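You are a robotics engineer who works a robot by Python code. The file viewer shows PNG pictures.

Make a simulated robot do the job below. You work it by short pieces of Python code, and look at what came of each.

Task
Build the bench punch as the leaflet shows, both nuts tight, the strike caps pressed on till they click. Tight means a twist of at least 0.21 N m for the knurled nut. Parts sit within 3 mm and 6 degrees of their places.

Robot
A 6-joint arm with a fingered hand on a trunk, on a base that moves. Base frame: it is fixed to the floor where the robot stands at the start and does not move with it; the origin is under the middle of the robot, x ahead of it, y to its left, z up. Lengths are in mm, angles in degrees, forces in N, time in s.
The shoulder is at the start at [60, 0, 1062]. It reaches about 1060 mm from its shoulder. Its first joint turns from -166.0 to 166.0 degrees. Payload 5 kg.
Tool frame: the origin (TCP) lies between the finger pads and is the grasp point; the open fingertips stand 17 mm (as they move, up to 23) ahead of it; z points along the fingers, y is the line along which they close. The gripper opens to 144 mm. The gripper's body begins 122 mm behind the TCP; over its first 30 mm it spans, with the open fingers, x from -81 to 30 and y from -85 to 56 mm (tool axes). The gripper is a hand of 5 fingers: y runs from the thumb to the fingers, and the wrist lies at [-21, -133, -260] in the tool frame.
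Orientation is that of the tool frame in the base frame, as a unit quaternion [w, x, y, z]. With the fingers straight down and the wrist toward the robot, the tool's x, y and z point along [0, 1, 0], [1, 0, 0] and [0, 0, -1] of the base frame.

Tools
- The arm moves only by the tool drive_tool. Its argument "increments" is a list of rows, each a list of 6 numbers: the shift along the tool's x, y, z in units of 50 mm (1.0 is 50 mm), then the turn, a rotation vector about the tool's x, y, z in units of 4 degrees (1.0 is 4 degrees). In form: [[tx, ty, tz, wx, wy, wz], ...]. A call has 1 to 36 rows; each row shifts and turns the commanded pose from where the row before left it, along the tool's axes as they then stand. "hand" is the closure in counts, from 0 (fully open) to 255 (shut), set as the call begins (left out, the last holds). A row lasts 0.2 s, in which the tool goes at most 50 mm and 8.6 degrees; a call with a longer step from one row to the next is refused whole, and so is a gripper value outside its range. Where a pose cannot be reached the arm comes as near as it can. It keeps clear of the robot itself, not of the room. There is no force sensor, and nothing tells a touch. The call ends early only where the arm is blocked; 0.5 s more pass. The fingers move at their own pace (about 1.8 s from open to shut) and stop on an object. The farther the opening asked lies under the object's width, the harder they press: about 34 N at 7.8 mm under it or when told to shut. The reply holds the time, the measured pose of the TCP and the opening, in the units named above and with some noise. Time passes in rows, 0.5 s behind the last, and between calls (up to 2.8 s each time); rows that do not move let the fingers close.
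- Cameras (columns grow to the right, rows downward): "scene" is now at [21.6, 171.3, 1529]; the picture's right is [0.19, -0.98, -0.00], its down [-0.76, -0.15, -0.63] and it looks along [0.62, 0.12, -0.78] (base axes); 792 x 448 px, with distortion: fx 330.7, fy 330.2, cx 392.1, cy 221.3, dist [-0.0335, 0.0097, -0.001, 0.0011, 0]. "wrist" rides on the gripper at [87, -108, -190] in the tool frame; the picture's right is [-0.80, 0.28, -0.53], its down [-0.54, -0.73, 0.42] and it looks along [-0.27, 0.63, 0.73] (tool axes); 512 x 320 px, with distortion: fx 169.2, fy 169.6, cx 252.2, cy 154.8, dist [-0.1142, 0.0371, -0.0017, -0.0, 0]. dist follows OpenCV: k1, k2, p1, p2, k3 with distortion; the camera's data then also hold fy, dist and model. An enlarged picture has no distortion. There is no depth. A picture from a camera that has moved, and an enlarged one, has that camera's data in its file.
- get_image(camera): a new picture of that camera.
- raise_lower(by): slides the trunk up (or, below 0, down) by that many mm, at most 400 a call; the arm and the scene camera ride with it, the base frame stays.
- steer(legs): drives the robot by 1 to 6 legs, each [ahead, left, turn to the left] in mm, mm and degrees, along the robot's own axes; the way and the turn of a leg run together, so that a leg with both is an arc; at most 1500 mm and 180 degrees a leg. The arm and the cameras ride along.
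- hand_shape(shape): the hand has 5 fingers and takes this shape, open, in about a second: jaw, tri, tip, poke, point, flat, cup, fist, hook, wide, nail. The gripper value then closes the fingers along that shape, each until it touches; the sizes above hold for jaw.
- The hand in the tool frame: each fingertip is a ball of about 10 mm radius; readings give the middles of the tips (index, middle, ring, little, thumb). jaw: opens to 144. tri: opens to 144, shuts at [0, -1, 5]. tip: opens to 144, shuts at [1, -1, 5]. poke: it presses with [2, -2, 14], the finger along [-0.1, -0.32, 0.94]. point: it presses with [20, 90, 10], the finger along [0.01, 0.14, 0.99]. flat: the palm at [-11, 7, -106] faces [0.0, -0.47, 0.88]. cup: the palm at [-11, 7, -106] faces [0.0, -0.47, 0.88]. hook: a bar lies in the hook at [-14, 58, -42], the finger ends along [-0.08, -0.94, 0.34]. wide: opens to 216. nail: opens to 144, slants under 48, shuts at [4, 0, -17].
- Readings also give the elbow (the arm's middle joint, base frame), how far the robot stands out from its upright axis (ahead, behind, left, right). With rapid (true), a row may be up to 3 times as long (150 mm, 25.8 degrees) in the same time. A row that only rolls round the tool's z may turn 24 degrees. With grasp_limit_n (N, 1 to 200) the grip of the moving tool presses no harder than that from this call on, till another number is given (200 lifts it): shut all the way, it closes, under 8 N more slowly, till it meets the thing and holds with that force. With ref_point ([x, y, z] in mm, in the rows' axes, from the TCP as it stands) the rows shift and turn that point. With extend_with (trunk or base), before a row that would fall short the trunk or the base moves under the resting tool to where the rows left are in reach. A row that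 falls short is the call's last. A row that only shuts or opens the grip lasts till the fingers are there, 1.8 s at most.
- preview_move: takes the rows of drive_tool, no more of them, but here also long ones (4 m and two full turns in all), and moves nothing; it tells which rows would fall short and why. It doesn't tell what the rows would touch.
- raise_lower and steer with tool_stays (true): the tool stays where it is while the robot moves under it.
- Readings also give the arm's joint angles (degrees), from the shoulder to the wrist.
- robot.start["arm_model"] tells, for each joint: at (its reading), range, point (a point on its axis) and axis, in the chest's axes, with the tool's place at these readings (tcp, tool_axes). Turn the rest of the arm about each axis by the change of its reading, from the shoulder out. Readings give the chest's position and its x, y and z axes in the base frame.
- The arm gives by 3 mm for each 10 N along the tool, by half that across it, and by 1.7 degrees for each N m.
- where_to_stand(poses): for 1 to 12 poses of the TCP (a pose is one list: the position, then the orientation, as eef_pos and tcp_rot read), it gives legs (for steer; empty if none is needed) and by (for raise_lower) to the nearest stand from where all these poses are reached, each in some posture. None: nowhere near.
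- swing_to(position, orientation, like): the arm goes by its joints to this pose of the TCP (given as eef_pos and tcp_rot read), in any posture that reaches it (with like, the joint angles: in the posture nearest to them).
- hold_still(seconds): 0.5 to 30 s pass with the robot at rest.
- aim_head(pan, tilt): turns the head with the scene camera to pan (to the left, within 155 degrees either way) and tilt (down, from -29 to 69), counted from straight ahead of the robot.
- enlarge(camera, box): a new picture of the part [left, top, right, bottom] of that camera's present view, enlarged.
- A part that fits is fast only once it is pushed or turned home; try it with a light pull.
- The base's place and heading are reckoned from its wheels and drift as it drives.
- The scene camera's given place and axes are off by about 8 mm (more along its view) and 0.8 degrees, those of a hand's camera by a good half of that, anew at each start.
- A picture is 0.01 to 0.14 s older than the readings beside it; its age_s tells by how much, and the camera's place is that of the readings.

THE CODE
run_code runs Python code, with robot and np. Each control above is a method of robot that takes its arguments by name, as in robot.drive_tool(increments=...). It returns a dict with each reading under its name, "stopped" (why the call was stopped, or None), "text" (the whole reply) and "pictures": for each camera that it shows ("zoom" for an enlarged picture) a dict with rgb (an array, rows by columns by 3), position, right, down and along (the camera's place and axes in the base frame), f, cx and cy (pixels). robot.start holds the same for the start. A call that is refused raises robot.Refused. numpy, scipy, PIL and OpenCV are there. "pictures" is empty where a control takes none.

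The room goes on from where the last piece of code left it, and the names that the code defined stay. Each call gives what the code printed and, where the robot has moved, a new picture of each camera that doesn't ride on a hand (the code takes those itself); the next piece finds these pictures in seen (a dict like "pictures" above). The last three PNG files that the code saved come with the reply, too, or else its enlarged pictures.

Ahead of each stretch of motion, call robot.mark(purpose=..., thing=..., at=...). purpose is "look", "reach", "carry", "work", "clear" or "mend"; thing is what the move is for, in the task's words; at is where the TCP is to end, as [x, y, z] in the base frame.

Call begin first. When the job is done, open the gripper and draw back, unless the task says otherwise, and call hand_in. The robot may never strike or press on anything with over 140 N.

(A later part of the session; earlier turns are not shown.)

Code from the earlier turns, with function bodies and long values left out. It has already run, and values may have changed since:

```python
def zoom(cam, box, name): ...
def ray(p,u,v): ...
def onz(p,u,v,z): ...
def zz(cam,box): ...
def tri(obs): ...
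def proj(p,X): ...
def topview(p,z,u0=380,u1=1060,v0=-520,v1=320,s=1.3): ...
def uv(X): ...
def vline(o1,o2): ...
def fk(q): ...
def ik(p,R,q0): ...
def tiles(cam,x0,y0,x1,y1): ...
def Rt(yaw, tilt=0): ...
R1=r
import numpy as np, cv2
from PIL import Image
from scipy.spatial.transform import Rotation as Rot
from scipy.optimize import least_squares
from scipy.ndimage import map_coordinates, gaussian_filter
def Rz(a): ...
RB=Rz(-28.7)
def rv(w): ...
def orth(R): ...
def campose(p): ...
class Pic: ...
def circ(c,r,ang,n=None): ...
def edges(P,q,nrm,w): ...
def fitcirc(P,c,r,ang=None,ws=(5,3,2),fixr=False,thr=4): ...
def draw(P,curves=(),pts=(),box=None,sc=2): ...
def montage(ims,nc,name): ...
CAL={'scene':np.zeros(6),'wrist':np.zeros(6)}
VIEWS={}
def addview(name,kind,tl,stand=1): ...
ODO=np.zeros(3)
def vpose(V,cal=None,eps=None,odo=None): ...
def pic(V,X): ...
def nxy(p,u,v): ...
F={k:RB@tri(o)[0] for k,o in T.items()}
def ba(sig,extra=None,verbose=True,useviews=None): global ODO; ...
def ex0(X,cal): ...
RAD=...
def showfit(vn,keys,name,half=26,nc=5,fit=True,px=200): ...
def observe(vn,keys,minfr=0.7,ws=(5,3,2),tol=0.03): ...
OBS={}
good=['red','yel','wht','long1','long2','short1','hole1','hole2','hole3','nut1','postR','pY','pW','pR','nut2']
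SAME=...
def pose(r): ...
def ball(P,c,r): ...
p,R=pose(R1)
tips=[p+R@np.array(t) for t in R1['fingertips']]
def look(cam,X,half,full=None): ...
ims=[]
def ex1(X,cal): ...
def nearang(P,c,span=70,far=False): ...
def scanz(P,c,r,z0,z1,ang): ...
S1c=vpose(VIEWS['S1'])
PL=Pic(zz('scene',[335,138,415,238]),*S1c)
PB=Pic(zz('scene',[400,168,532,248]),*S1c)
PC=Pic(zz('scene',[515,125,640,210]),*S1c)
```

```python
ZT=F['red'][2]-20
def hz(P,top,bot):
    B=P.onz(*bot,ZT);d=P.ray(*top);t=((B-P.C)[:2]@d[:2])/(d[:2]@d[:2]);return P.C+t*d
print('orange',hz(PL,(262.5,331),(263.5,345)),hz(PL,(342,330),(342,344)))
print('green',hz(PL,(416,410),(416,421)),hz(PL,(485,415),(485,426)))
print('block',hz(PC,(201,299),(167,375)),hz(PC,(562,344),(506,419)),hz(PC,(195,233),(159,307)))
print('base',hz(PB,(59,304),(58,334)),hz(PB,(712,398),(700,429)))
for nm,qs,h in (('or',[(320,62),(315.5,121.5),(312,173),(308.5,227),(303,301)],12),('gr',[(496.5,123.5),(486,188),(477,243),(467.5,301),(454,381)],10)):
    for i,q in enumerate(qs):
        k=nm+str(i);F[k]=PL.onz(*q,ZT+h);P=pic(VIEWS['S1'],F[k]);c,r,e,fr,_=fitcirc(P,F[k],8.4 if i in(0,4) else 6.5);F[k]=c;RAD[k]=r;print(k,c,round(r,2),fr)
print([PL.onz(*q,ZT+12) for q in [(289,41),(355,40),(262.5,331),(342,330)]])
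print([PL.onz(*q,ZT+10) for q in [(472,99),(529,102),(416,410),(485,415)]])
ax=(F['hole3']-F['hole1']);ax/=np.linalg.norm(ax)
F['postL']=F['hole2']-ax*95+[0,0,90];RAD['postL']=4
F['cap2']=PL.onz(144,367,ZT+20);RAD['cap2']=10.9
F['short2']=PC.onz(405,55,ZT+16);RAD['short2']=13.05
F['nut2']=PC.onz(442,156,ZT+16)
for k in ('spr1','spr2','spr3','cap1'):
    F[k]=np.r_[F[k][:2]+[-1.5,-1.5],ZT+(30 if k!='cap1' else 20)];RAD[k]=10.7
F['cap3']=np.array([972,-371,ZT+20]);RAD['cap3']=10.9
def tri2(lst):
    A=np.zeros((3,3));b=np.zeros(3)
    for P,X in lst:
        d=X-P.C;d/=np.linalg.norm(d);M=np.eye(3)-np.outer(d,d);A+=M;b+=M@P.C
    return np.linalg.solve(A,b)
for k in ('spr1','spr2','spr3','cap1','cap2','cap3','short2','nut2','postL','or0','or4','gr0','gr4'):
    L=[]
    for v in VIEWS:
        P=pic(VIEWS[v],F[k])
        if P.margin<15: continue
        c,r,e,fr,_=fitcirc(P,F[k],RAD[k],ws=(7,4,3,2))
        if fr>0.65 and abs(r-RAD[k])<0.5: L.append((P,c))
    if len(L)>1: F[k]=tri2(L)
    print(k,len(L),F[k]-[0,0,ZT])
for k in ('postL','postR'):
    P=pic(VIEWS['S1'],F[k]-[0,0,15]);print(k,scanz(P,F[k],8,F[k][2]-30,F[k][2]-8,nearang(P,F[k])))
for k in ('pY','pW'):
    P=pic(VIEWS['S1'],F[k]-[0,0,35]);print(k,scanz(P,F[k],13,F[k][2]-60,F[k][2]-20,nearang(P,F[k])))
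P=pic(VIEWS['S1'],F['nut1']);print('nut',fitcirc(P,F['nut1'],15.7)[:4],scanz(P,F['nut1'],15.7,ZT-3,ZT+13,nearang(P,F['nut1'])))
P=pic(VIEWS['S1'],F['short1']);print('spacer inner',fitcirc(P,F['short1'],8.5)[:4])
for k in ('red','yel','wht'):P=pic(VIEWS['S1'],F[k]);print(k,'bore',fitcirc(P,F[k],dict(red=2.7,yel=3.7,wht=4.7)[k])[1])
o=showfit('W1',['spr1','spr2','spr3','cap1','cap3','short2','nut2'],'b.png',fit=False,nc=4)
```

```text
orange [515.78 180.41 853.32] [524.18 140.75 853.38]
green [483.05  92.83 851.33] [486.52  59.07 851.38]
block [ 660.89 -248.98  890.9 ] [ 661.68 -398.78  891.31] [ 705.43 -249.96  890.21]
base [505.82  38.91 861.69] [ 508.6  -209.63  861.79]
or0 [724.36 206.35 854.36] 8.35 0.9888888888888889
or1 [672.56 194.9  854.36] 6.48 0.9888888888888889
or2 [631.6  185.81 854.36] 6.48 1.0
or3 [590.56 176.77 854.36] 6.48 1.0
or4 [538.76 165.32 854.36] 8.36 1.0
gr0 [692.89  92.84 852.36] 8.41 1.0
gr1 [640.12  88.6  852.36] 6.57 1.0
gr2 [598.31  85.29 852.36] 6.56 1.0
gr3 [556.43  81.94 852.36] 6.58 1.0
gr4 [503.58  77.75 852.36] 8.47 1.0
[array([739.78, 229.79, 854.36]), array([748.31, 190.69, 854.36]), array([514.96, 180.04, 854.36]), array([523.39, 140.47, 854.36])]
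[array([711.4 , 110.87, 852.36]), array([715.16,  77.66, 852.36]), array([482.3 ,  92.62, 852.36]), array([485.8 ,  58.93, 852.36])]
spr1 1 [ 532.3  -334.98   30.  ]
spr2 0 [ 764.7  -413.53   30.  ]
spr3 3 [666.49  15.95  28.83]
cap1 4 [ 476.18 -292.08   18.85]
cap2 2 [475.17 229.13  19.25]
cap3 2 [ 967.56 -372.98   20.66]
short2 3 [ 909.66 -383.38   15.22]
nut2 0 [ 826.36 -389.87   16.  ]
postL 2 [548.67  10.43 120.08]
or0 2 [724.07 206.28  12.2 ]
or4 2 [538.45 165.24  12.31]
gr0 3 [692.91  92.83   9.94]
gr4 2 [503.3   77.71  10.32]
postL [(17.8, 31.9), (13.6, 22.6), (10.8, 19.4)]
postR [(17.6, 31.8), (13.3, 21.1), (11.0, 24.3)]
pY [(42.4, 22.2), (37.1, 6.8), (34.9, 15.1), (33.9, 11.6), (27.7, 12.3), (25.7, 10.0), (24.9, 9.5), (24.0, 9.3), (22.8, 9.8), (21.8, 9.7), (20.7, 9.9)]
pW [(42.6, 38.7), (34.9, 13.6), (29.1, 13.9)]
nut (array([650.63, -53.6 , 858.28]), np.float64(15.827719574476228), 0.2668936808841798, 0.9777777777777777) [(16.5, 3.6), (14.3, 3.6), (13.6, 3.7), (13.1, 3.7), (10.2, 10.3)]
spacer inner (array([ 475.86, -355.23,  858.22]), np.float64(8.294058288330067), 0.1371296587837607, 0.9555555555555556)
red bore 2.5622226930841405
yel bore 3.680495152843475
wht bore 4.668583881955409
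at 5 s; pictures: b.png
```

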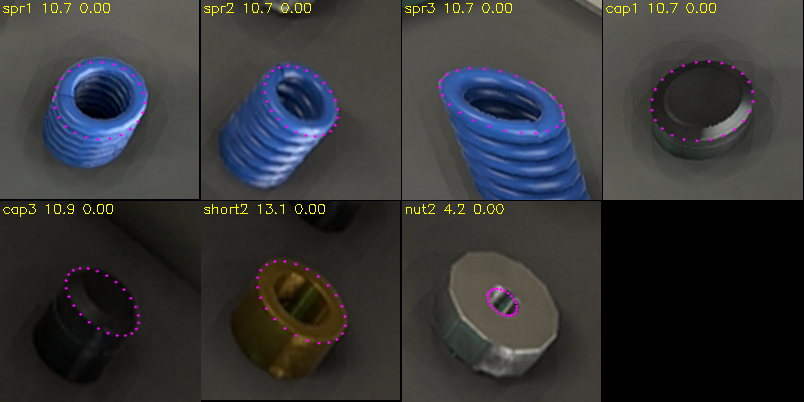

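```python
from scipy.spatial.transform import Slerp
LAST=R1
CMD=list(pose(R1))
LOG=[]
def yawof(R): return np.degrees(np.arctan2(R[1,1],R[0,1]))
def plan(way,vmax=42.,wmax=7.5,blend=30.,start=None,endv=None):
    p0,R0=CMD if start is None else start
    Ps=[np.array(p0,float)]+[np.array(w[0],float) for w in way];Rs=[R0]
    for w in way: Rs.append(Rs[-1] if w[1] is None else w[1])
    n=len(Ps);sl=Slerp(np.arange(n),Rot.from_matrix(Rs))
    lin=lambda s:np.stack([np.interp(s,np.arange(n),[p[i] for p in Ps]) for i in range(3)],-1)
    s=np.linspace(0,n-1,200*(n-1)+1);X=lin(s);Q=sl(s).as_matrix()
    for i in range(1,n-1):
        l0=np.linalg.norm(Ps[i]-Ps[i-1]);l1=np.linalg.norm(Ps[i+1]-Ps[i])
        if min(l0,l1)<1e-3: continue
        a=min(.45,blend/l0);b=min(.45,blend/l1);m=(s>i-a)&(s<i+b)
        t=np.where(s[m]<i,.5*(s[m]-i+a)/a,.5+.5*(s[m]-i)/b)[:,None]
        X[m]=(1-t)**2*lin(i-a)+2*t*(1-t)*Ps[i]+t*t*lin(i+b)
    dl=np.linalg.norm(np.diff(X,axis=0),axis=1);da=np.degrees(Rot.from_matrix(np.transpose(Q[:-1],(0,2,1))@Q[1:]).magnitude())
    T=np.r_[0,np.cumsum(np.maximum(dl/vmax,da/wmax)+1e-9)]
    N=int(np.ceil(T[-1]+(1.0 if T[-1]>1 else 0)))
    while True:
        w=np.ones(max(N,1))
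        if N>=2: w[0]=.55;w[-1]=.4
        if N>=5: w[-1]=.25;w[-2]=.65
        if T[-1]/w.sum()<=1.1: break
        N+=1
    tt=np.cumsum(w)/w.sum()*T[-1];ss=np.interp(tt,T,s)
    return [(np.array([np.interp(x,s,X[:,i]) for i in range(3)]),sl(min(x,n-1)).as_matrix()) for x in ss]
def torows(poses):
    p,R=CMD;rows=[]
    for q,Q in poses:
        rows.append([float(x) for x in np.r_[R.T@(q-p)/50,np.degrees(Rot.from_matrix(R.T@Q).as_rotvec())/4]]);p,R=q,Q
    return rows
def report(r):
    p,R=pose(r);e=np.degrees(Rot.from_matrix(R@CMD[1].T).as_rotvec())
    print('t %.1f'%r['time_s'],'tcp',p,'yaw %.1f'%yawof(R),'err',p-CMD[0],e,'width',r['width'],'stopped',r['stopped'],'q',r['joint angles'])
    print('   tips',r['fingertips'])
def run(poses,hand=None,pre=0,post=0,**kw):
    global LAST,CMD
    rows=[[0.]*6]*pre+torows(poses)+[[0.]*6]*post
    if hand is not None: kw['hand']=int(round(hand))
    r=robot.drive_tool(increments=rows,**kw);LAST=r
    if poses: CMD=[poses[-1][0].copy(),poses[-1][1].copy()]
    LOG.append((CMD[0].copy(),CMD[1].copy(),kw.get('hand'),{k:v for k,v in r.items() if k!='pictures'}))
    report(r)
    if r['stopped']: print(r['text']);raise RuntimeError('stopped')
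    return r
def mark(purpose,thing,at): robot.mark(purpose=purpose,thing=thing,at=[round(float(x),1) for x in RB.T@np.array(at,float)])
cnt=lambda w:255*(1-w/144)
tp=np.r_[F['wht'][:2],ZT+75]
ps=plan([(tp,Rt(22))]);print(len(ps))
print(robot.preview_move(increments=torows(ps))['text'])
mark('reach','white die',np.r_[F['wht'][:2],ZT+20])
r=run(ps,hand=cnt(42));print(r['text']);print(r['pictures'].keys())
```

```text
7
every row is in reach
fingertips at the last pose, as now bent (base frame): [[655.0, 86.0, 912.0], [676.0, 70.0, 911.0], [636.0, -17.0, 993.0], [646.0, -28.0, 998.0], [561.0, -49.0, 915.0]]
t 6.6 tcp [ 545.9  -280.63  916.9 ] yaw 22.0 err [-0.55  1.48 -0.46] [-0.08  0.09  0.04] width 43.6 stopped None q [24.8, -9.0, 0.0, 124.3, 24.9, 51.8, -83.6]
   tips [[12.0, 30.2, 6.1], [-13.3, 30.4, 5.0], [-35.3, -10.3, -79.1], [-51.2, -12.5, -87.9], [0.4, -33.3, 3.9]]
time_s: 6.6
eef_pos: [613.6, 16.0, 916.9]
tcp_rot: [0.0, 0.336, 0.942, -0.001]
width: 43.6
shape: tri
fingertips: [[12.0, 30.2, 6.1], [-13.3, 30.4, 5.0], [-35.3, -10.3, -79.1], [-51.2, -12.5, -87.9], [0.4, -33.3, 3.9]]
joint angles: [24.8, -9.0, 0.0, 124.3, 24.9, 51.8, -83.6]
elbow: [161.3, -128.9, 1318.8]
joints allow a turn about the tool's z of: [20.0, -80.0]
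trunk travel left (down, up): [-371.0, 219.0]
robot x, y, heading: [125.3, -158.3, 28.8]
stands out: [599.0, 319.0, 319.0, 319.0]
chest position: [124.4, -157.2, 961.8]
chest axes: [[0.8755, 0.4832, -0.0005], [-0.4832, 0.8755, -0.0001], [0.0004, 0.0003, 1.0]]
head pan, tilt: [11.0, 51.0]
dict_keys([])
at 7 s; pictures: scene
```

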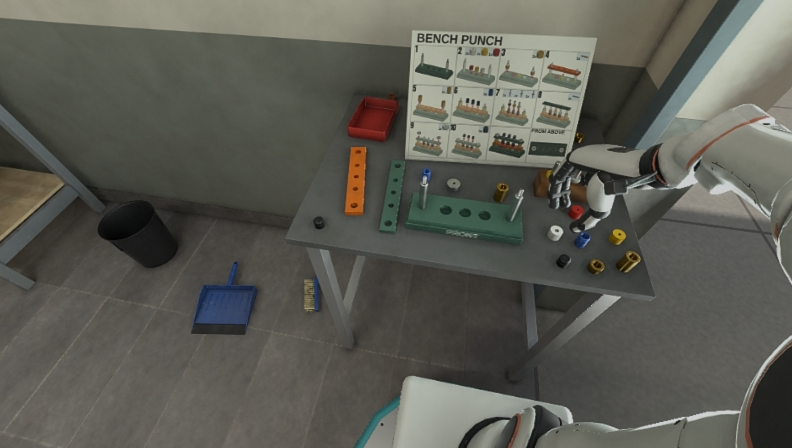

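```python
def snap(name,cam,keys=(),pts=(),half=None):
    r=robot.get_image(camera=cam);full=r['pictures'][cam];tl=[]
    V=addview(name,cam,[full]);V['tiles']=tl;V['full']=full;V['tool']=pose(LAST);V['r']={k:v for k,v in LAST.items() if k!='pictures'}
    for X in [F[k] for k in keys]+list(pts): addtile(V,X)
    return V
def addtile(V,X,force=False):
    cam=V['kind'];full=V['full'];H,W=full['rgb'].shape[:2];C,R=vpose(V);C0,R0=V['pose']
    Y=(np.array(X,float)-C)@R
    if Y[2]<50 or np.hypot(Y[0],Y[1])/Y[2]>2.2: return
    if V['tiles'] and not force:
        P=pic(V,X)
        if P.margin>22*P.f/Y[2]: return
    q=proj(full,RB.T@(C0+R0@Y))[0]
    if not(5<q[0]<W-5 and 5<q[1]<H-5): return
    w,h=W/12,H/12
    x=np.clip(q[0],w,W-w);y=np.clip(q[1],h,H-h)
    V['tiles'].append(zz(cam,[int(round(x-w)),int(round(y-h)),int(round(x+w)),int(round(y+h))]))
def wide(V,X,half):
    C,R=vpose(V);C0,R0=V['pose'];Y=(np.array(X,float)-C)@R
    return Pic(look(V['kind'],C0+R0@Y,half,V['full']),C,R)
good=['red','yel','wht','long1','long2','short1','hole1','hole2','hole3','nut1','postR','postL','pY','pW','pR','or0','or4','gr0','gr4']
for v in ('S0','S1','W0','W1'): observe(v,['postL','or0','or4','gr0','gr4'])
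V=snap('W2','wrist',good);print(observe('W2',good,ws=(8,5,3,2)))
V2=snap('S2','scene',good);print(observe('S2',good))
ba(0.35,ex1)
p,R=pose(LAST);tips=[p+R@np.array(t) for t in LAST['fingertips']]
P=wide(V2,p+[0,0,50],110);Image.fromarray(draw(P,[ball(P,t,10) for t in tips],sc=1.4)).save('a.png')
P=wide(V,p+[0,0,10],90);Image.fromarray(draw(P,[ball(P,t,10) for t in tips],sc=2)).save('b.png')
for k in ('wht','hole3'):print(F[k])
```

```text
[('yel', np.float64(13.06), 0.98), ('wht', np.float64(13.06), 0.86), ('long1', np.float64(13.01), 0.92), ('long2', np.float64(13.15), 0.91), ('short1', np.float64(13.01), 0.99), ('hole1', np.float64(13.48), 0.96), ('hole2', np.float64(13.47), 0.99), ('hole3', np.float64(13.49), 0.96), ('nut1', np.float64(4.24), 0.9), ('postR', np.float64(4.01), 0.72), ('gr0', np.float64(8.5), 0.91), ('gr4', np.float64(8.52), 0.89)]
[('red', np.float64(13.04), 0.97), ('yel', np.float64(13.03), 0.96), ('wht', np.float64(13.03), 0.94), ('long1', np.float64(13.03), 0.88), ('long2', np.float64(13.12), 0.99), ('short1', np.float64(13.05), 0.98), ('hole1', np.float64(13.4), 1.0), ('hole2', np.float64(13.41), 1.0), ('hole3', np.float64(13.42), 1.0), ('nut1', np.float64(4.16), 1.0), ('postL', np.float64(4.02), 0.73), ('or0', np.float64(8.35), 1.0), ('or4', np.float64(8.36), 1.0), ('gr0', np.float64(8.43), 0.99), ('gr4', np.float64(8.44), 1.0)]
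cost 20.30518034766728 {'scene': array([ 1.3 , -5.  ,  7.78, -0.33, -0.43,  0.02]), 'wrist': array([ 0.92,  0.67,  0.3 ,  0.03, -0.05, -0.11])} [2.37 0.95 0.2 ] sd [1.38 2.29 2.64 0.07 0.17 0.21 1.97 1.96 2.49 0.15 0.12 0.19]
S0 [ 0.03 -0.03  0.02  0.    0.   -0.01] med 0.1 {}
W0 [-0.02  0.03 -0.24 -0.06  0.01  0.01] med 0.2 {'hole2': 0.9}
S1 [-0.04  0.02 -0.06  0.01 -0.    0.  ] med 0.1 {}
W1 [-0.01 -0.07  0.35  0.01 -0.05  0.05] med 0.1 {}
W2 [ 0.03  0.05 -0.1   0.01  0.08 -0.06] med 0.2 {}
S2 [ 0.02 -0.01  0.04 -0.01  0.    0.01] med 0.1 {}
[ 548.18 -282.9   862.35]
[ 551.91 -127.62  872.15]
at 7 s; pictures: a.png, b.png
```

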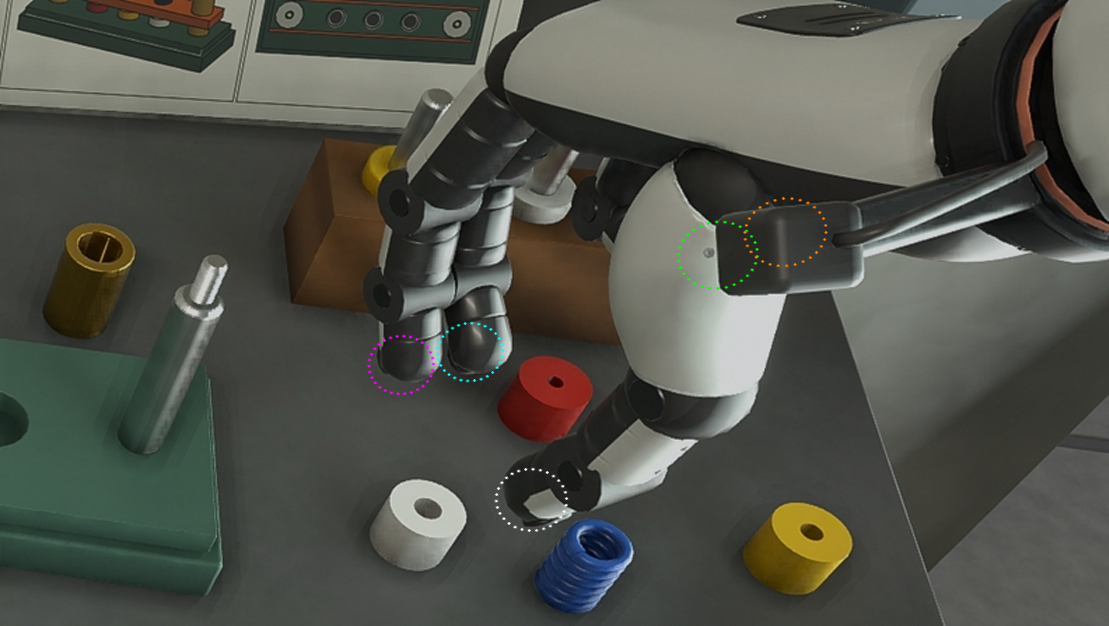

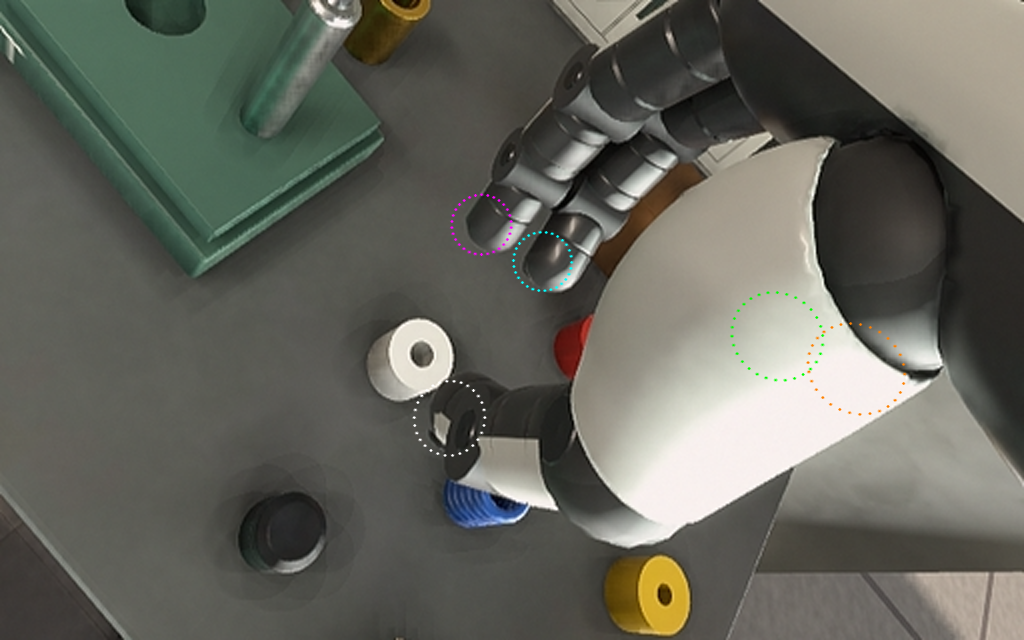

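```python
Pa=wide(V2,p+[0,0,50],110);Pb=wide(V,p+[0,0,10],90)
def tpt(qa,qb):
    da=Pa.ray((qa[0]+.5)/1.4-.5,(qa[1]+.5)/1.4-.5);db=Pb.ray((qb[0]+.5)/2-.5,(qb[1]+.5)/2-.5)
    X=tri2([(Pa,Pa.C+da),(Pb,Pb.C+db)]);return R.T@(X-p),np.linalg.norm(np.cross(X-Pa.C,da)).round(1)
for k,(qa,qb) in dict(iDIP=((381,295),(508,154)),iPIP=((399,202),(574,73)),tIP=((572,478),(464,424)),tMCP=((646,400),(556,425)),itip=((409,356),(492,223)),mtip=((479,347),(556,263)),tIPfar=((662,478),(560,505))).items(): print(k,*tpt(qa,qb))
def tplane(qa,x):
    d=R.T@Pa.ray(qa[0]/1.4,qa[1]/1.4);o=R.T@(Pa.C-p);return o+d*(x-o[0])/d[0]
print('ringPIP',[tplane((590,208),x) for x in (-24,-28,-32)],'iMCP',[tplane((505,70),x) for x in (22,28)])
print('camdir scene',R.T@(Pa.C-p))
P=wide(V2,p+[0,0,10],45);Image.fromarray(draw(P,[ball(P,t,10) for t in tips],sc=1.4)).save('a.png')
P=wide(V,p+[0,0,0],45);Image.fromarray(draw(P,[ball(P,t,10) for t in tips],sc=2)).save('b.png')
Image.fromarray(V['full']['rgb']).resize((1024,640),Image.BICUBIC).save('c.png')
```

```text
iDIP [ 19.72  45.02 -14.55] 0.2
iPIP [ 23.26  53.68 -51.1 ] 0.0
tIP [  8.19 -45.31 -25.6 ] 1.3
tMCP [ 13.21 -54.92 -74.28] 0.4
itip [ 9.59 31.    3.16] 0.1
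mtip [-19.99  34.18   7.59] 0.4
tIPfar [-27.66 -47.05 -17.51] 0.8
ringPIP [array([-24.  ,  28.26, -63.75]), array([-28.  ,  31.7 , -59.72]), array([-32.  ,  35.15, -55.68])] iMCP [array([  22.  ,   41.23, -117.07]), array([  28.  ,   35.26, -123.01])]
camdir scene [ 417.44 -351.96 -508.96]
at 7 s; pictures: a.png, b.png, c.png
```

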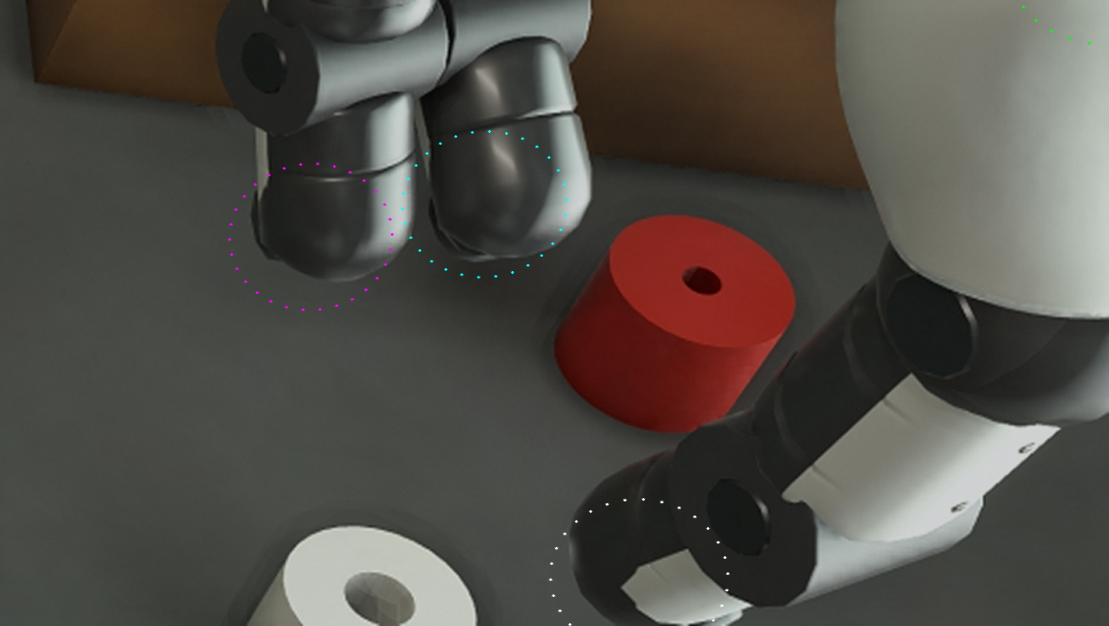

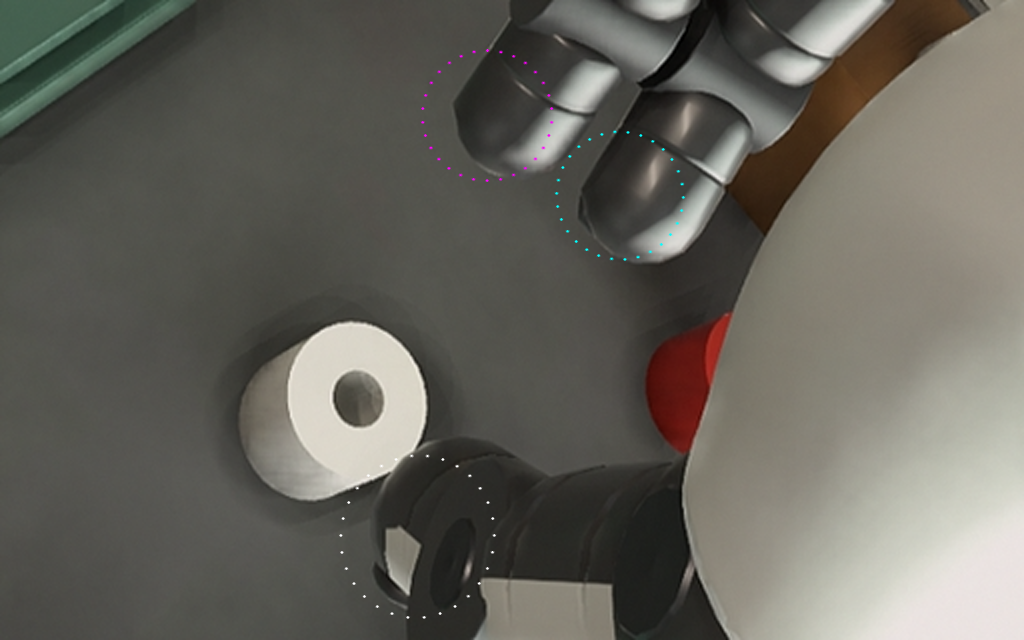

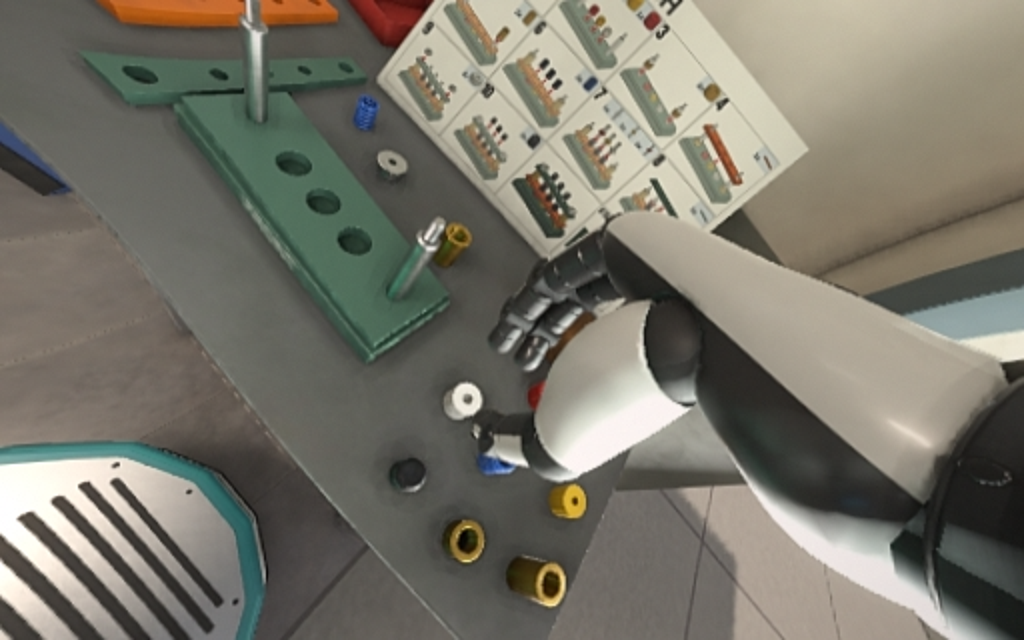

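```python
VIEWS['W0']['tool']=pose(robot.start);VIEWS['W1']['tool']=pose(R1)
def handeye(verbose=False):
    ts=[];rs=[]
    for v,V in VIEWS.items():
        if V['kind']=='wrist':
            p,R=V['tool'];C,Rc=V['pose'];ts.append(R.T@(C-p));rs.append(R.T@Rc)
    if verbose: print(np.array(ts))
    return np.mean(ts,0),Rot.from_matrix(rs).mean().as_matrix()
HT,HR=handeye(True)
def toolpose(V):
    # tool pose from the refined wrist camera pose
    C,Rc=V['pose'];eps=V['eps'];Rc=rv(eps[3:])@Rc;R=Rc@HR.T
    return C+eps[:3]-R@HT,R
def sync(V=None):
    global CMD
    CMD=list(pose(LAST) if V is None else toolpose(V))
print(toolpose(V)[0],pose(LAST)[0])
sync(V)
ZT=F['red'][2]-20
R=Rt(22);g=F['wht']-R@np.array([-3,0.3,0]);g[2]=F['wht'][2]-2.0
print(g)
mark('reach','white die',g)
run(plan([(g+[0,0,25],R),(g,R)],vmax=22))
V=snap('W3','wrist',good);print(observe('W3',good,ws=(6,4,3,2)))
V2=snap('S3','scene',['wht'])
ba(0.35,ex1,verbose=False);print(V['eps'],toolpose(V)[0]-g)
p,R=pose(LAST);tips=[p+R@np.array(t) for t in LAST['fingertips']]
P=wide(V2,p+[0,0,0],45);Image.fromarray(draw(P,[ball(P,t,10) for t in tips],sc=1.4)).save('a.png')
P=wide(V,p+[0,0,0],45);Image.fromarray(draw(P,[ball(P,t,10) for t in tips],sc=2)).save('b.png')
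```

```text
[[  88.59 -107.08 -189.35]
 [  87.76 -106.82 -188.9 ]
 [  85.29 -107.12 -190.36]]
[ 546.03 -282.03  917.18] [ 545.9  -280.63  916.9 ]
[ 546.78 -280.23  860.35]
t 8.0 tcp [ 546.36 -279.17  861.2 ] yaw 22.1 err [-0.42  1.06  0.85] [0.   0.   0.15] width 42.9 stopped None q [24.5, -5.0, 0.0, 129.0, 34.0, 43.9, -90.2]
   tips [[12.3, 30.3, 5.6], [-12.9, 30.7, 4.8], [-34.8, -9.8, -78.0], [-52.1, -11.6, -87.1], [0.6, -32.2, 3.8]]
[('yel', np.float64(12.89), 0.97), ('wht', np.float64(12.93), 0.98), ('long1', np.float64(12.86), 0.88), ('short1', np.float64(12.91), 0.97), ('hole1', np.float64(13.38), 0.81), ('hole2', np.float64(13.36), 0.89), ('hole3', np.float64(13.34), 0.87), ('nut1', np.float64(4.22), 0.96), ('gr0', np.float64(8.44), 0.87)]
[ 0.05 -0.72  0.38 -0.04 -0.03  0.04] [ 0.09  1.11 -0.3 ]
at 8 s; pictures: scene, a.png, b.png
```

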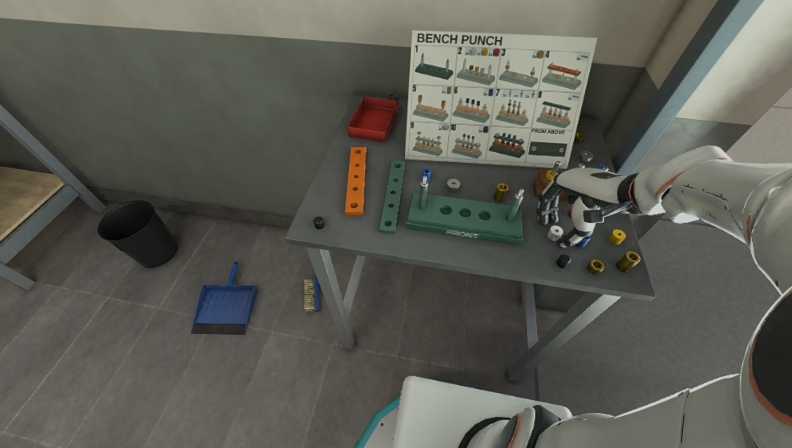

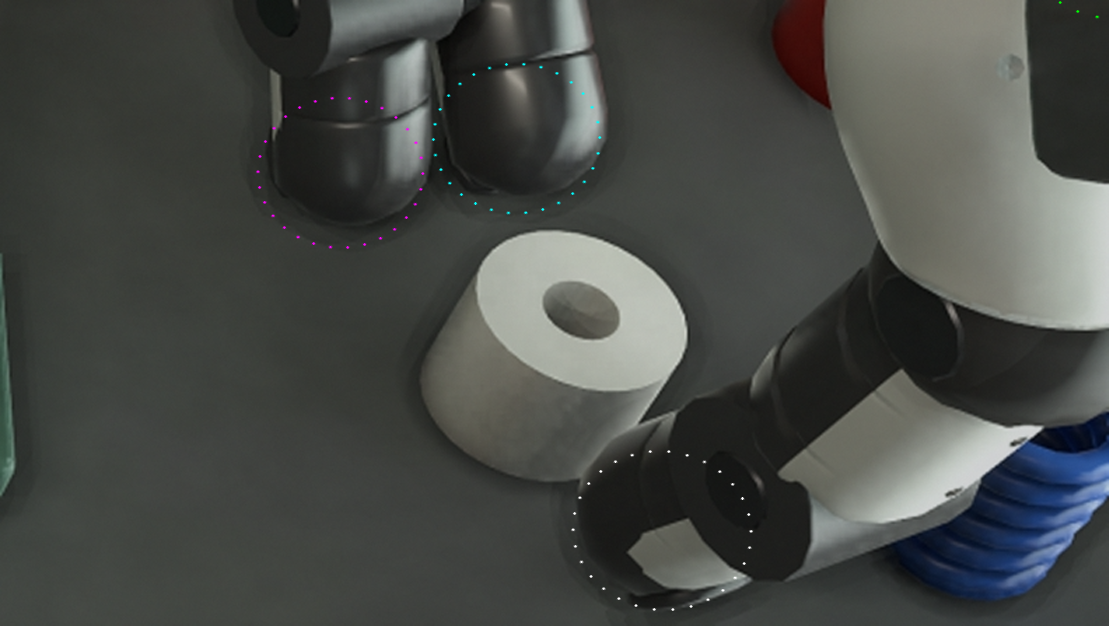

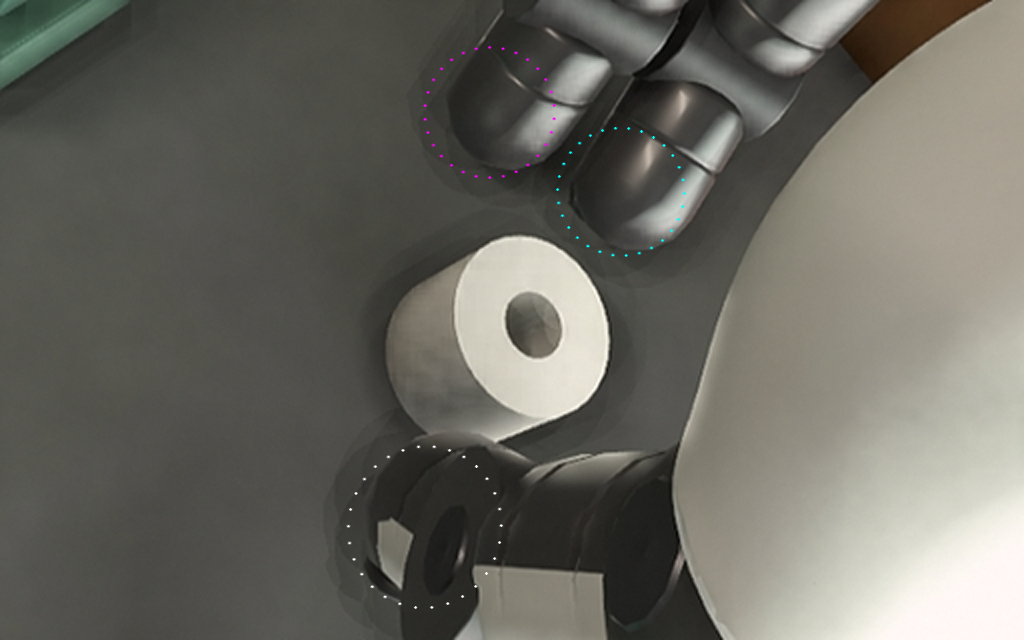

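```python
r=robot.get_image(camera='wrist');print({k:v for k,v in r.items() if k!='pictures'})
print(campose(r['pictures']['wrist'])[0],VIEWS['W3']['pose'][0])
handeye(True)
for v in ('W0','W1','W2','W3'):
    V_=VIEWS[v];print(np.degrees(Rot.from_matrix(V_['tool'][1].T@V_['pose'][1]@HR.T).as_rotvec()))
V=snap('W3b','wrist',good);print(observe('W3b',good,ws=(6,4,3,2)))
ba(0.35,ex1)
```

```text
{'stopped': None, 'text': 'taken', 'taken': ''}
[ 414.93 -238.11 1049.3 ] [ 414.93 -238.11 1049.3 ]
[[  88.59 -107.08 -189.35]
 [  87.76 -106.82 -188.9 ]
 [  85.29 -107.12 -190.36]
 [  87.58 -106.25 -188.1 ]]
[-0.04 -0.08  0.11]
[-0.02 -0.01  0.03]
[ 0.06  0.08 -0.14]
[0.02 0.12 0.06]
[('yel', np.float64(12.94), 0.96), ('wht', np.float64(12.96), 0.96), ('long1', np.float64(12.92), 0.87), ('long2', np.float64(13.11), 0.7), ('short1', np.float64(12.94), 0.97), ('hole1', np.float64(13.42), 0.84), ('hole2', np.float64(13.4), 0.89), ('hole3', np.float64(13.4), 0.86), ('nut1', np.float64(4.23), 0.94), ('postR', np.float64(3.96), 0.71), ('gr0', np.float64(8.47), 0.86)]
cost 39.32239305392509 {'scene': array([ 0.24, -4.01,  5.13, -0.4 , -0.47,  0.02]), 'wrist': array([ 0.33,  1.77, -1.83,  0.  , -0.1 , -0.14])} [ 1.69 -0.19  0.19] sd [1.21 2.25 2.57 0.07 0.17 0.2  1.94 1.92 2.42 0.14 0.12 0.19]
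S0 [ 0.01 -0.01  0.11 -0.01  0.01  0.  ] med 0.1 {}
W0 [-0.    0.01 -0.2  -0.05  0.01  0.  ] med 0.2 {'hole1': 1.1, 'hole2': 1.2}
S1 [-0.04  0.02 -0.11  0.01 -0.   -0.  ] med 0.1 {}
W1 [-0.03  0.01  0.21  0.01 -0.04  0.01] med 0.1 {}
W2 [-0.03  1.02 -0.5   0.06  0.11 -0.08] med 0.25 {}
S2 [ 0.03 -0.01  0.    0.    0.    0.  ] med 0.1 {}
W3 [ 0.03 -0.47  0.26 -0.03 -0.02  0.03] med 0.2 {}
W3b [ 0.03 -0.57  0.24 -0.02 -0.02  0.04] med 0.2 {}
at 8 s; pictures: 189_zoom.png, 190_zoom.png, 191_zoom.png
```

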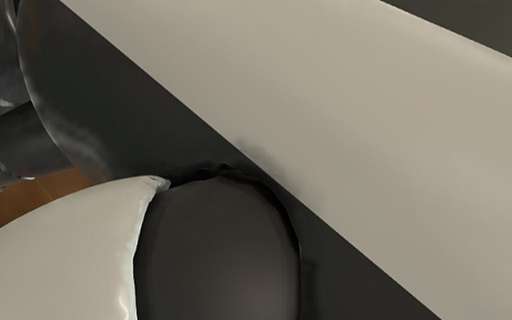

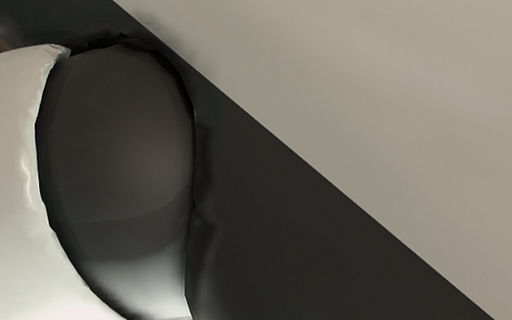

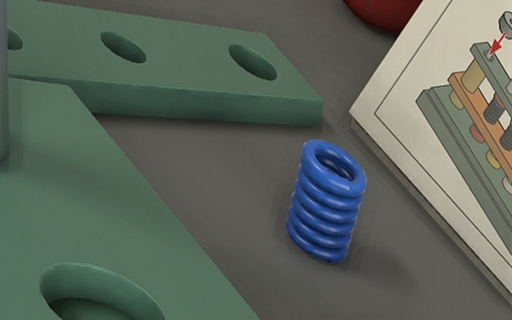

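```python
for k in [k for k in OBS if k[0]=='W3']: del OBS[k]
del VIEWS['W3']
EPS_SD=np.array([.8,.8,.8,.07,.07,.07])
def ba(sig=0.35,extra=None,verbose=True,useviews=None):
    global ODO
    from scipy.sparse import lil_matrix
    extra=ex1 if extra is None else extra
    vs=[v for v in VIEWS if sum(o[0]==v for o in OBS)>=3 and (useviews is None or v in useviews)];ks=[k for k in F if sum(o[1]==k and o[0] in vs for o in OBS)>=1]
    vi={v:i for i,v in enumerate(vs)};ki={k:i for i,k in enumerate(ks)}
    x0=np.r_[CAL['scene'],CAL['wrist'],ODO,np.concatenate([VIEWS[v]['eps'] for v in vs]),np.concatenate([F[k] for k in ks])]
    per={v:([ki[o[1]] for o in OBS if o[0]==v],np.array([OBS[o] for o in OBS if o[0]==v])) for v in vs}
    F0=np.array([F[k] for k in ks])
    def un(x): return {'scene':x[:6],'wrist':x[6:12]},x[12:15],x[15:15+6*len(vs)].reshape(-1,6),x[15+6*len(vs):].reshape(-1,3)
    def f(x,detail=False):
        cal,odo,eps,X=un(x);res=[];det={}
        for v in vs:
            V=VIEWS[v];C,R=vpose(V,cal[V['kind']],eps[vi[v]],odo);ii,ob=per[v]
            Y=(X[ii]-C)@R;e=(Y[:,:2]/Y[:,2:]-ob)*(1980 if V['kind']=='scene' else 1000)/(1+(ob**2).sum(1,keepdims=True))**.5
            det[v]={ks[i]:round(float(np.linalg.norm(ee)),2) for i,ee in zip(ii,e)}
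            e=e/sig;n2=(e**2).sum(1,keepdims=True);res.append((e*np.sqrt(4*np.log1p(n2/4)/(n2+1e-12))).ravel())
        if detail: return det
        res+=[cal['scene']/[6,6,8,.6,.6,.6],cal['wrist']/[3,3,4,.35,.35,.35],odo/[5,5,.7],(eps/EPS_SD).ravel(),(X-F0).ravel()/100]
        res.append(np.array(extra({k:X[ki[k]] for k in ks},cal)))
        return np.concatenate(res)
    s=least_squares(f,x0,method='lm',xtol=1e-7,ftol=1e-7);cal,ODO,eps,X=un(s.x);CAL.update(cal)
    old={k:F[k].copy() for k in ks}
    for v in vs: VIEWS[v]['eps']=eps[vi[v]]
    for k in ks: F[k]=X[ki[k]]
    # carry the other features along
    A=np.array([old[k] for k in ks]);M=np.linalg.lstsq(np.c_[A[:,:2],np.ones(len(A))],X-A,rcond=None)[0]
    for k in F:
        if k not in ki: F[k]=F[k]+np.r_[F[k][:2],1]@M
    if verbose:
        sd=np.sqrt(np.diag(np.linalg.pinv(s.jac.T@s.jac)))
        print('cost %.1f'%s.cost,CAL,'sd',sd[6:12])
        for v,dd in f(s.x,True).items(): print(' ',v,VIEWS[v]['eps'],len(dd),'med %.2f'%np.median(list(dd.values())),{k:e for k,e in dd.items() if e>2*sig})
def handeye(verbose=False):
    global HT,HR
    ts=[];rs=[]
    for v,V in VIEWS.items():
        if V['kind']=='wrist' and sum(o[0]==v for o in OBS)>=3 and not V.get('contact'):
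            p,R=V['tool'];C,Rc=vpose(V);ts.append(R.T@(C-p));rs.append(R.T@Rc)
    if verbose: print(np.array(ts))
    HT,HR=np.mean(ts,0),Rot.from_matrix(rs).mean().as_matrix()
def toolpose(V):
    C,Rc=vpose(V);R=Rc@HR.T;return C-R@HT,R
for v in ('W2','W3b'): observe(v,good,ws=(4,3,2))
ba(0.25);handeye(True)
p,R=toolpose(V);print(p,'die in tool',R.T@(F['wht']-p))
sync(V)
mark('reach','white die',p)
run([],hand=255,pre=1,grasp_limit_n=10)
V=snap('W4','wrist',good);V2=snap('S4','scene',['wht'])
p,R=pose(LAST);tips=[p+R@np.array(t) for t in LAST['fingertips']]
P=wide(V2,p+[0,0,0],45);Image.fromarray(draw(P,[circ(F['wht'],13,np.arange(0,360,10))],sc=1.4)).save('a.png')
P=wide(V,p+[0,0,0],45);Image.fromarray(draw(P,[circ(F['wht'],13,np.arange(0,360,10))],sc=2)).save('b.png')
```

```text
cost 24.9 {'scene': array([ 0.38, -3.95,  5.84, -0.38, -0.44,  0.02]), 'wrist': array([ 0.19,  1.62, -1.59, -0.01, -0.06, -0.14])} sd [2.19 2.18 2.8  0.15 0.13 0.2 ]
  S0 [ 0.16 -0.11  0.19 -0.    0.02  0.  ] 19 med 0.08 {}
  W0 [-0.11  0.11 -0.34 -0.07 -0.01  0.01] 14 med 0.17 {'hole1': 0.55, 'hole2': 0.68}
  S1 [-0.16  0.06 -0.23  0.01 -0.02 -0.  ] 18 med 0.09 {}
  W1 [-0.13  0.    0.3   0.01 -0.05  0.03] 14 med 0.10 {}
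  W2 [ 0.1   0.86 -0.35  0.03  0.13 -0.08] 12 med 0.14 {}
  S2 [ 0.07 -0.03  0.04  0.    0.01  0.  ] 15 med 0.10 {}
  W3b [ 0.09 -0.9   0.39 -0.03 -0.02  0.05] 11 med 0.16 {}
[[  90.05 -107.23 -189.59]
 [  87.16 -109.07 -189.79]
 [  85.44 -108.82 -190.59]
 [  86.11 -108.63 -189.07]]
[ 546.49 -280.18  860.43] die in tool [-1.87 -1.51 -1.91]
t 10.4 tcp [ 546.45 -279.22  861.3 ] yaw 22.1 err [-0.05  0.96  0.87] [-0.05 -0.02  0.04] width 15.5 stopped None q [24.5, -5.0, 0.0, 129.1, 34.1, 43.8, -90.2]
   tips [[13.1, 13.8, 5.1], [-13.0, 16.0, 4.9], [-35.4, -9.3, -89.2], [-52.3, -9.1, -97.6], [0.5, -20.6, 3.7]]
at 10 s; pictures: scene, a.png, b.png
```

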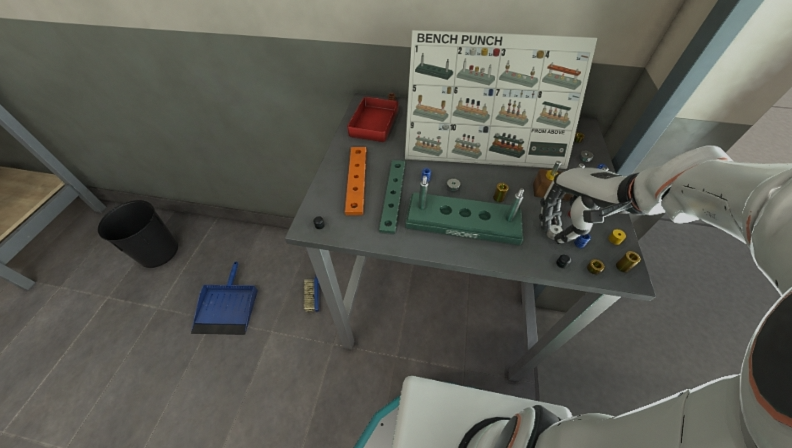

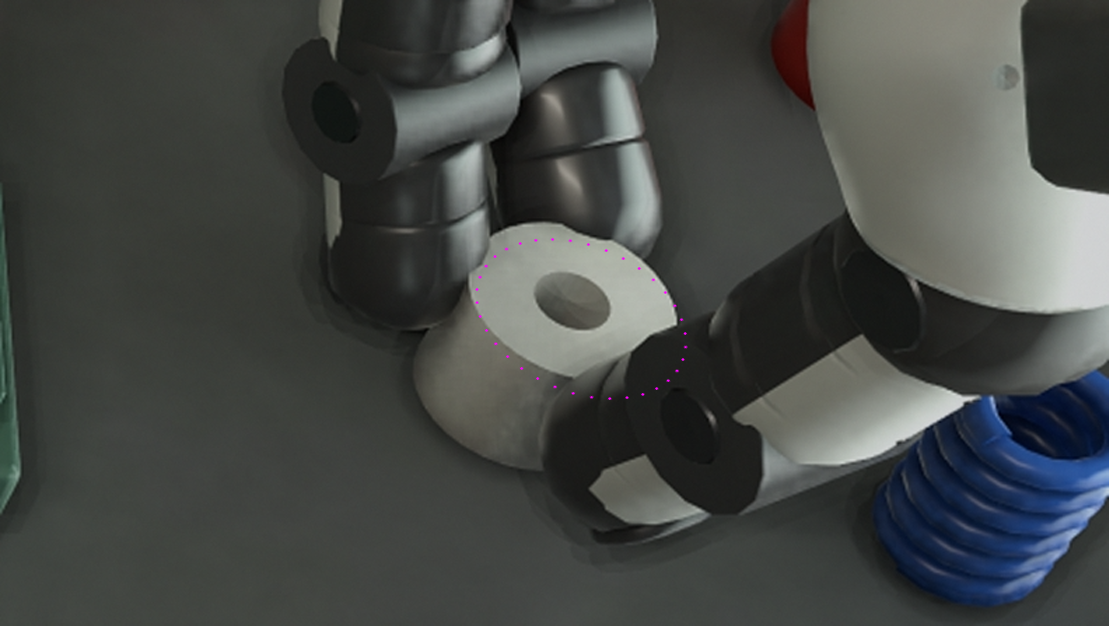

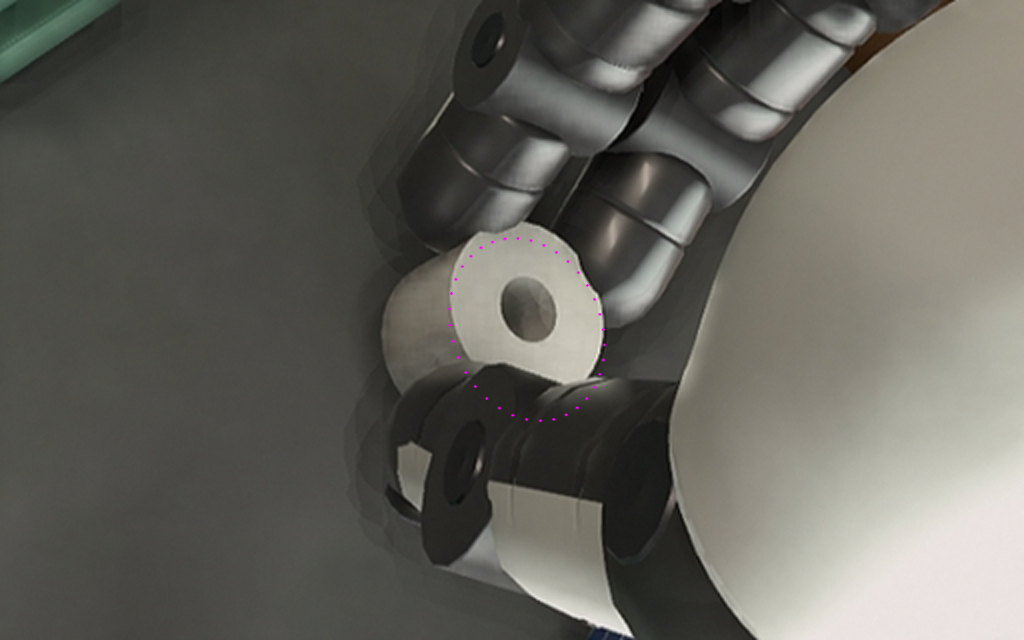

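```python
STATIC=['red','yel','long1','long2','short1','hole1','hole2','hole3','nut1','postR','postL','pY','pW','pR','or0','or4','gr0','gr4']
def locate(name,keys=None,verbose=True):
    V=VIEWS[name];keys=STATIC if keys is None else keys
    for it,ws in enumerate(((8,5,3,2),(4,3,2))):
        for k in [k for k in OBS if k[0]==name]: del OBS[k]
        got=observe(name,keys,ws=ws,tol=0.035,minfr=0.66);ks=[g[0] for g in got]
        if len(ks)<2: print(name,'too few features',ks);return
        X=np.array([F[k] for k in ks]);ob=np.array([OBS[(name,k)] for k in ks]);fs=1980 if V['kind']=='scene' else 1000
        def f(e,raw=False):
            C,R=vpose(V,eps=e);Y=(X-C)@R;d=(Y[:,:2]/Y[:,2:]-ob)*fs/(1+(ob**2).sum(1,keepdims=True))**.5
            if raw: return np.linalg.norm(d,axis=1)
            d=d/.25;n2=(d**2).sum(1,keepdims=True);return np.r_[(d*np.sqrt(4*np.log1p(n2/4)/(n2+1e-12))).ravel(),e/EPS_SD]
        s=least_squares(lambda e:np.r_[f(e)],V['eps']);V['eps']=s.x
    if verbose: print(name,'eps',s.x,dict(zip(ks,f(s.x,True).round(1).tolist())))
# model: circles (dz, r, 'all'|'near'|'far'), side lines (dz0,dz1,r)
def axis_of(t): a=np.array([np.tan(np.radians(t[0])),np.tan(np.radians(t[1])),1.]);return a/np.linalg.norm(a)
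def model_pts(M,c,n,C):
    d=C-c;d=d-n*(d@n);D=np.linalg.norm(d);e1=d/D;e2=np.cross(n,e1);X=[];Tn=[]
    for dz,r,mode in M['c']:
        a=np.radians({'all':np.arange(0,360,5.),'near':np.arange(-80,81,5.),'far':np.arange(100,261,5.)}[mode])[:,None]
        X.append(c+n*dz+r*(np.cos(a)*e1+np.sin(a)*e2));Tn.append(-np.sin(a)*e1+np.cos(a)*e2)
    for z0,z1,r in M['l']:
        a=np.arccos(r/D);zs=np.linspace(z0,z1,max(4,int(abs(z1-z0)/1.0)))[:,None]
        for s in (1,-1): X.append(c+n*zs+r*(np.cos(a)*e1+s*np.sin(a)*e2));Tn.append(np.tile(n,(len(zs),1)))
    return np.vstack(X),np.vstack(Tn)
def fitbody(M,Ps,c,t=(0,0),sd=(5,5,1.5,3,3),ws=(10,6,4,3,2,2),thr=3):
    x=np.r_[c,t].astype(float);x0=x.copy();sd=np.array(sd,float)
    for w in ws:
        D=[]
        for P in Ps:
            X,Tn=model_pts(M,x[:3],axis_of(x[3:]),P.C);q=P.proj(X);tg=P.proj(X+.1*Tn)-q;tg/=np.linalg.norm(tg,axis=1)[:,None]
            nr=np.stack([tg[:,1],-tg[:,0]],1);k=P.f/np.linalg.norm(x[:3]-P.C)/4.3
            E,g=edges(P,q,nr,max(2,round(w*k*4)/4));D.append((P,E,nr,g>thr))
        def f(x,raw=False):
            rs=[((P.proj(model_pts(M,x[:3],axis_of(x[3:]),P.C)[0])-E)*nr).sum(1) for P,E,nr,ok in D]
            if raw: return rs
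            e=np.concatenate([r[d[3]] for r,d in zip(rs,D)])/max(.35,w/6)
            return np.r_[0.6*np.sign(e)*np.sqrt(np.log1p(e*e)),(x-x0)/sd]
        s=least_squares(f,x);x=s.x
    rs=f(x,True);cov=np.linalg.inv(s.jac.T@s.jac)
    return dict(c=x[:3],t=x[3:],n=axis_of(x[3:]),inl=[round(float(((np.abs(r)<.7)&d[3]).mean()),2) for r,d in zip(rs,D)],sd=np.sqrt(np.diag(cov)),M=M,Ps=Ps)
def showbody(B,name,extra=(),half=32,px=520,zc=-10):
    ims=[]
    for P in B['Ps']:
        c=B['c']+B['n']*zc;q=P.proj(c)[0];h=half*P.f/((c-P.C)@P.R[:,2])
        ims.append(draw(P,[model_pts(B['M'],B['c'],B['n'],P.C)[0][::2]]+list(extra),box=(q[0]-h,q[1]-h,q[0]+h,q[1]+h),sc=px/(2*h)))
    montage(ims,len(ims),name)
def DIE(b): return dict(c=[(0,13.02,'all'),(0,b,'all'),(-20,13.0,'near')],l=[(-19,-1,13.0)],h=20)
MOD=dict(wht=DIE(4.66),yel=DIE(3.66),red=DIE(2.56))
locate('W4');
def both(tag,X,keys=None):
    keys=STATIC if keys is None else keys
    Vw=snap('W'+tag,'wrist');addtile(Vw,X,True)
    for k in keys: addtile(Vw,F[k])
    Vs=snap('S'+tag,'scene');addtile(Vs,X,True)
    for k in keys: addtile(Vs,F[k])
    locate('W'+tag,keys);locate('S'+tag,keys)
    return Vw,Vs,[Pic(Vw['tiles'][0],*vpose(Vw)),Pic(Vs['tiles'][0],*vpose(Vs))]
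Vw,Vs,Ps=both('4',F['wht']-[0,0,8])
B=fitbody(MOD['wht'],Ps,F['wht']+[1,1,0]);print({k:B[k] for k in ('c','t','inl','sd')});showbody(B,'a.png')
p,R=toolpose(Vw);print(p,'in tool',R.T@(B['c']-p),R.T@B['n'])
```

```text
W4 eps [ 0.01 -0.73  0.59 -0.04 -0.07  0.04] {'yel': 0.1, 'long1': 0.2, 'short1': 0.1, 'hole1': 0.2, 'hole2': 0.1, 'hole3': 0.2, 'nut1': 0.2, 'postR': 0.1, 'gr0': 0.1}
W4 eps [ 0.02 -0.73  0.59 -0.04 -0.06  0.04] {'yel': 0.2, 'long1': 0.1, 'long2': 0.2, 'short1': 0.2, 'hole1': 0.2, 'hole2': 0.1, 'hole3': 0.2, 'nut1': 0.2, 'postR': 0.1, 'gr0': 0.2}
S4 eps [-0.2  -0.18 -0.19  0.   -0.02  0.01] {'yel': 0.2, 'long1': 0.1, 'long2': 0.1, 'short1': 0.1, 'hole1': 0.2, 'hole2': 0.1, 'hole3': 0.1, 'nut1': 0.3, 'postR': 0.3, 'postL': 0.2, 'pY': 0.2, 'pW': 0.1, 'pR': 0.1, 'or0': 0.1, 'or4': 0.1, 'gr0': 0.3, 'gr4': 0.1}
{'c': array([ 548.38, -281.56,  862.59]), 't': array([ 0.08, -0.04]), 'inl': [0.7, 0.73], 'sd': array([0.08, 0.04, 0.11, 0.17, 0.13])}
[ 546.65 -280.19  860.73] in tool [-1.92  1.09 -1.87] [-0.  0. -1.]
at 10 s; pictures: a.png
```

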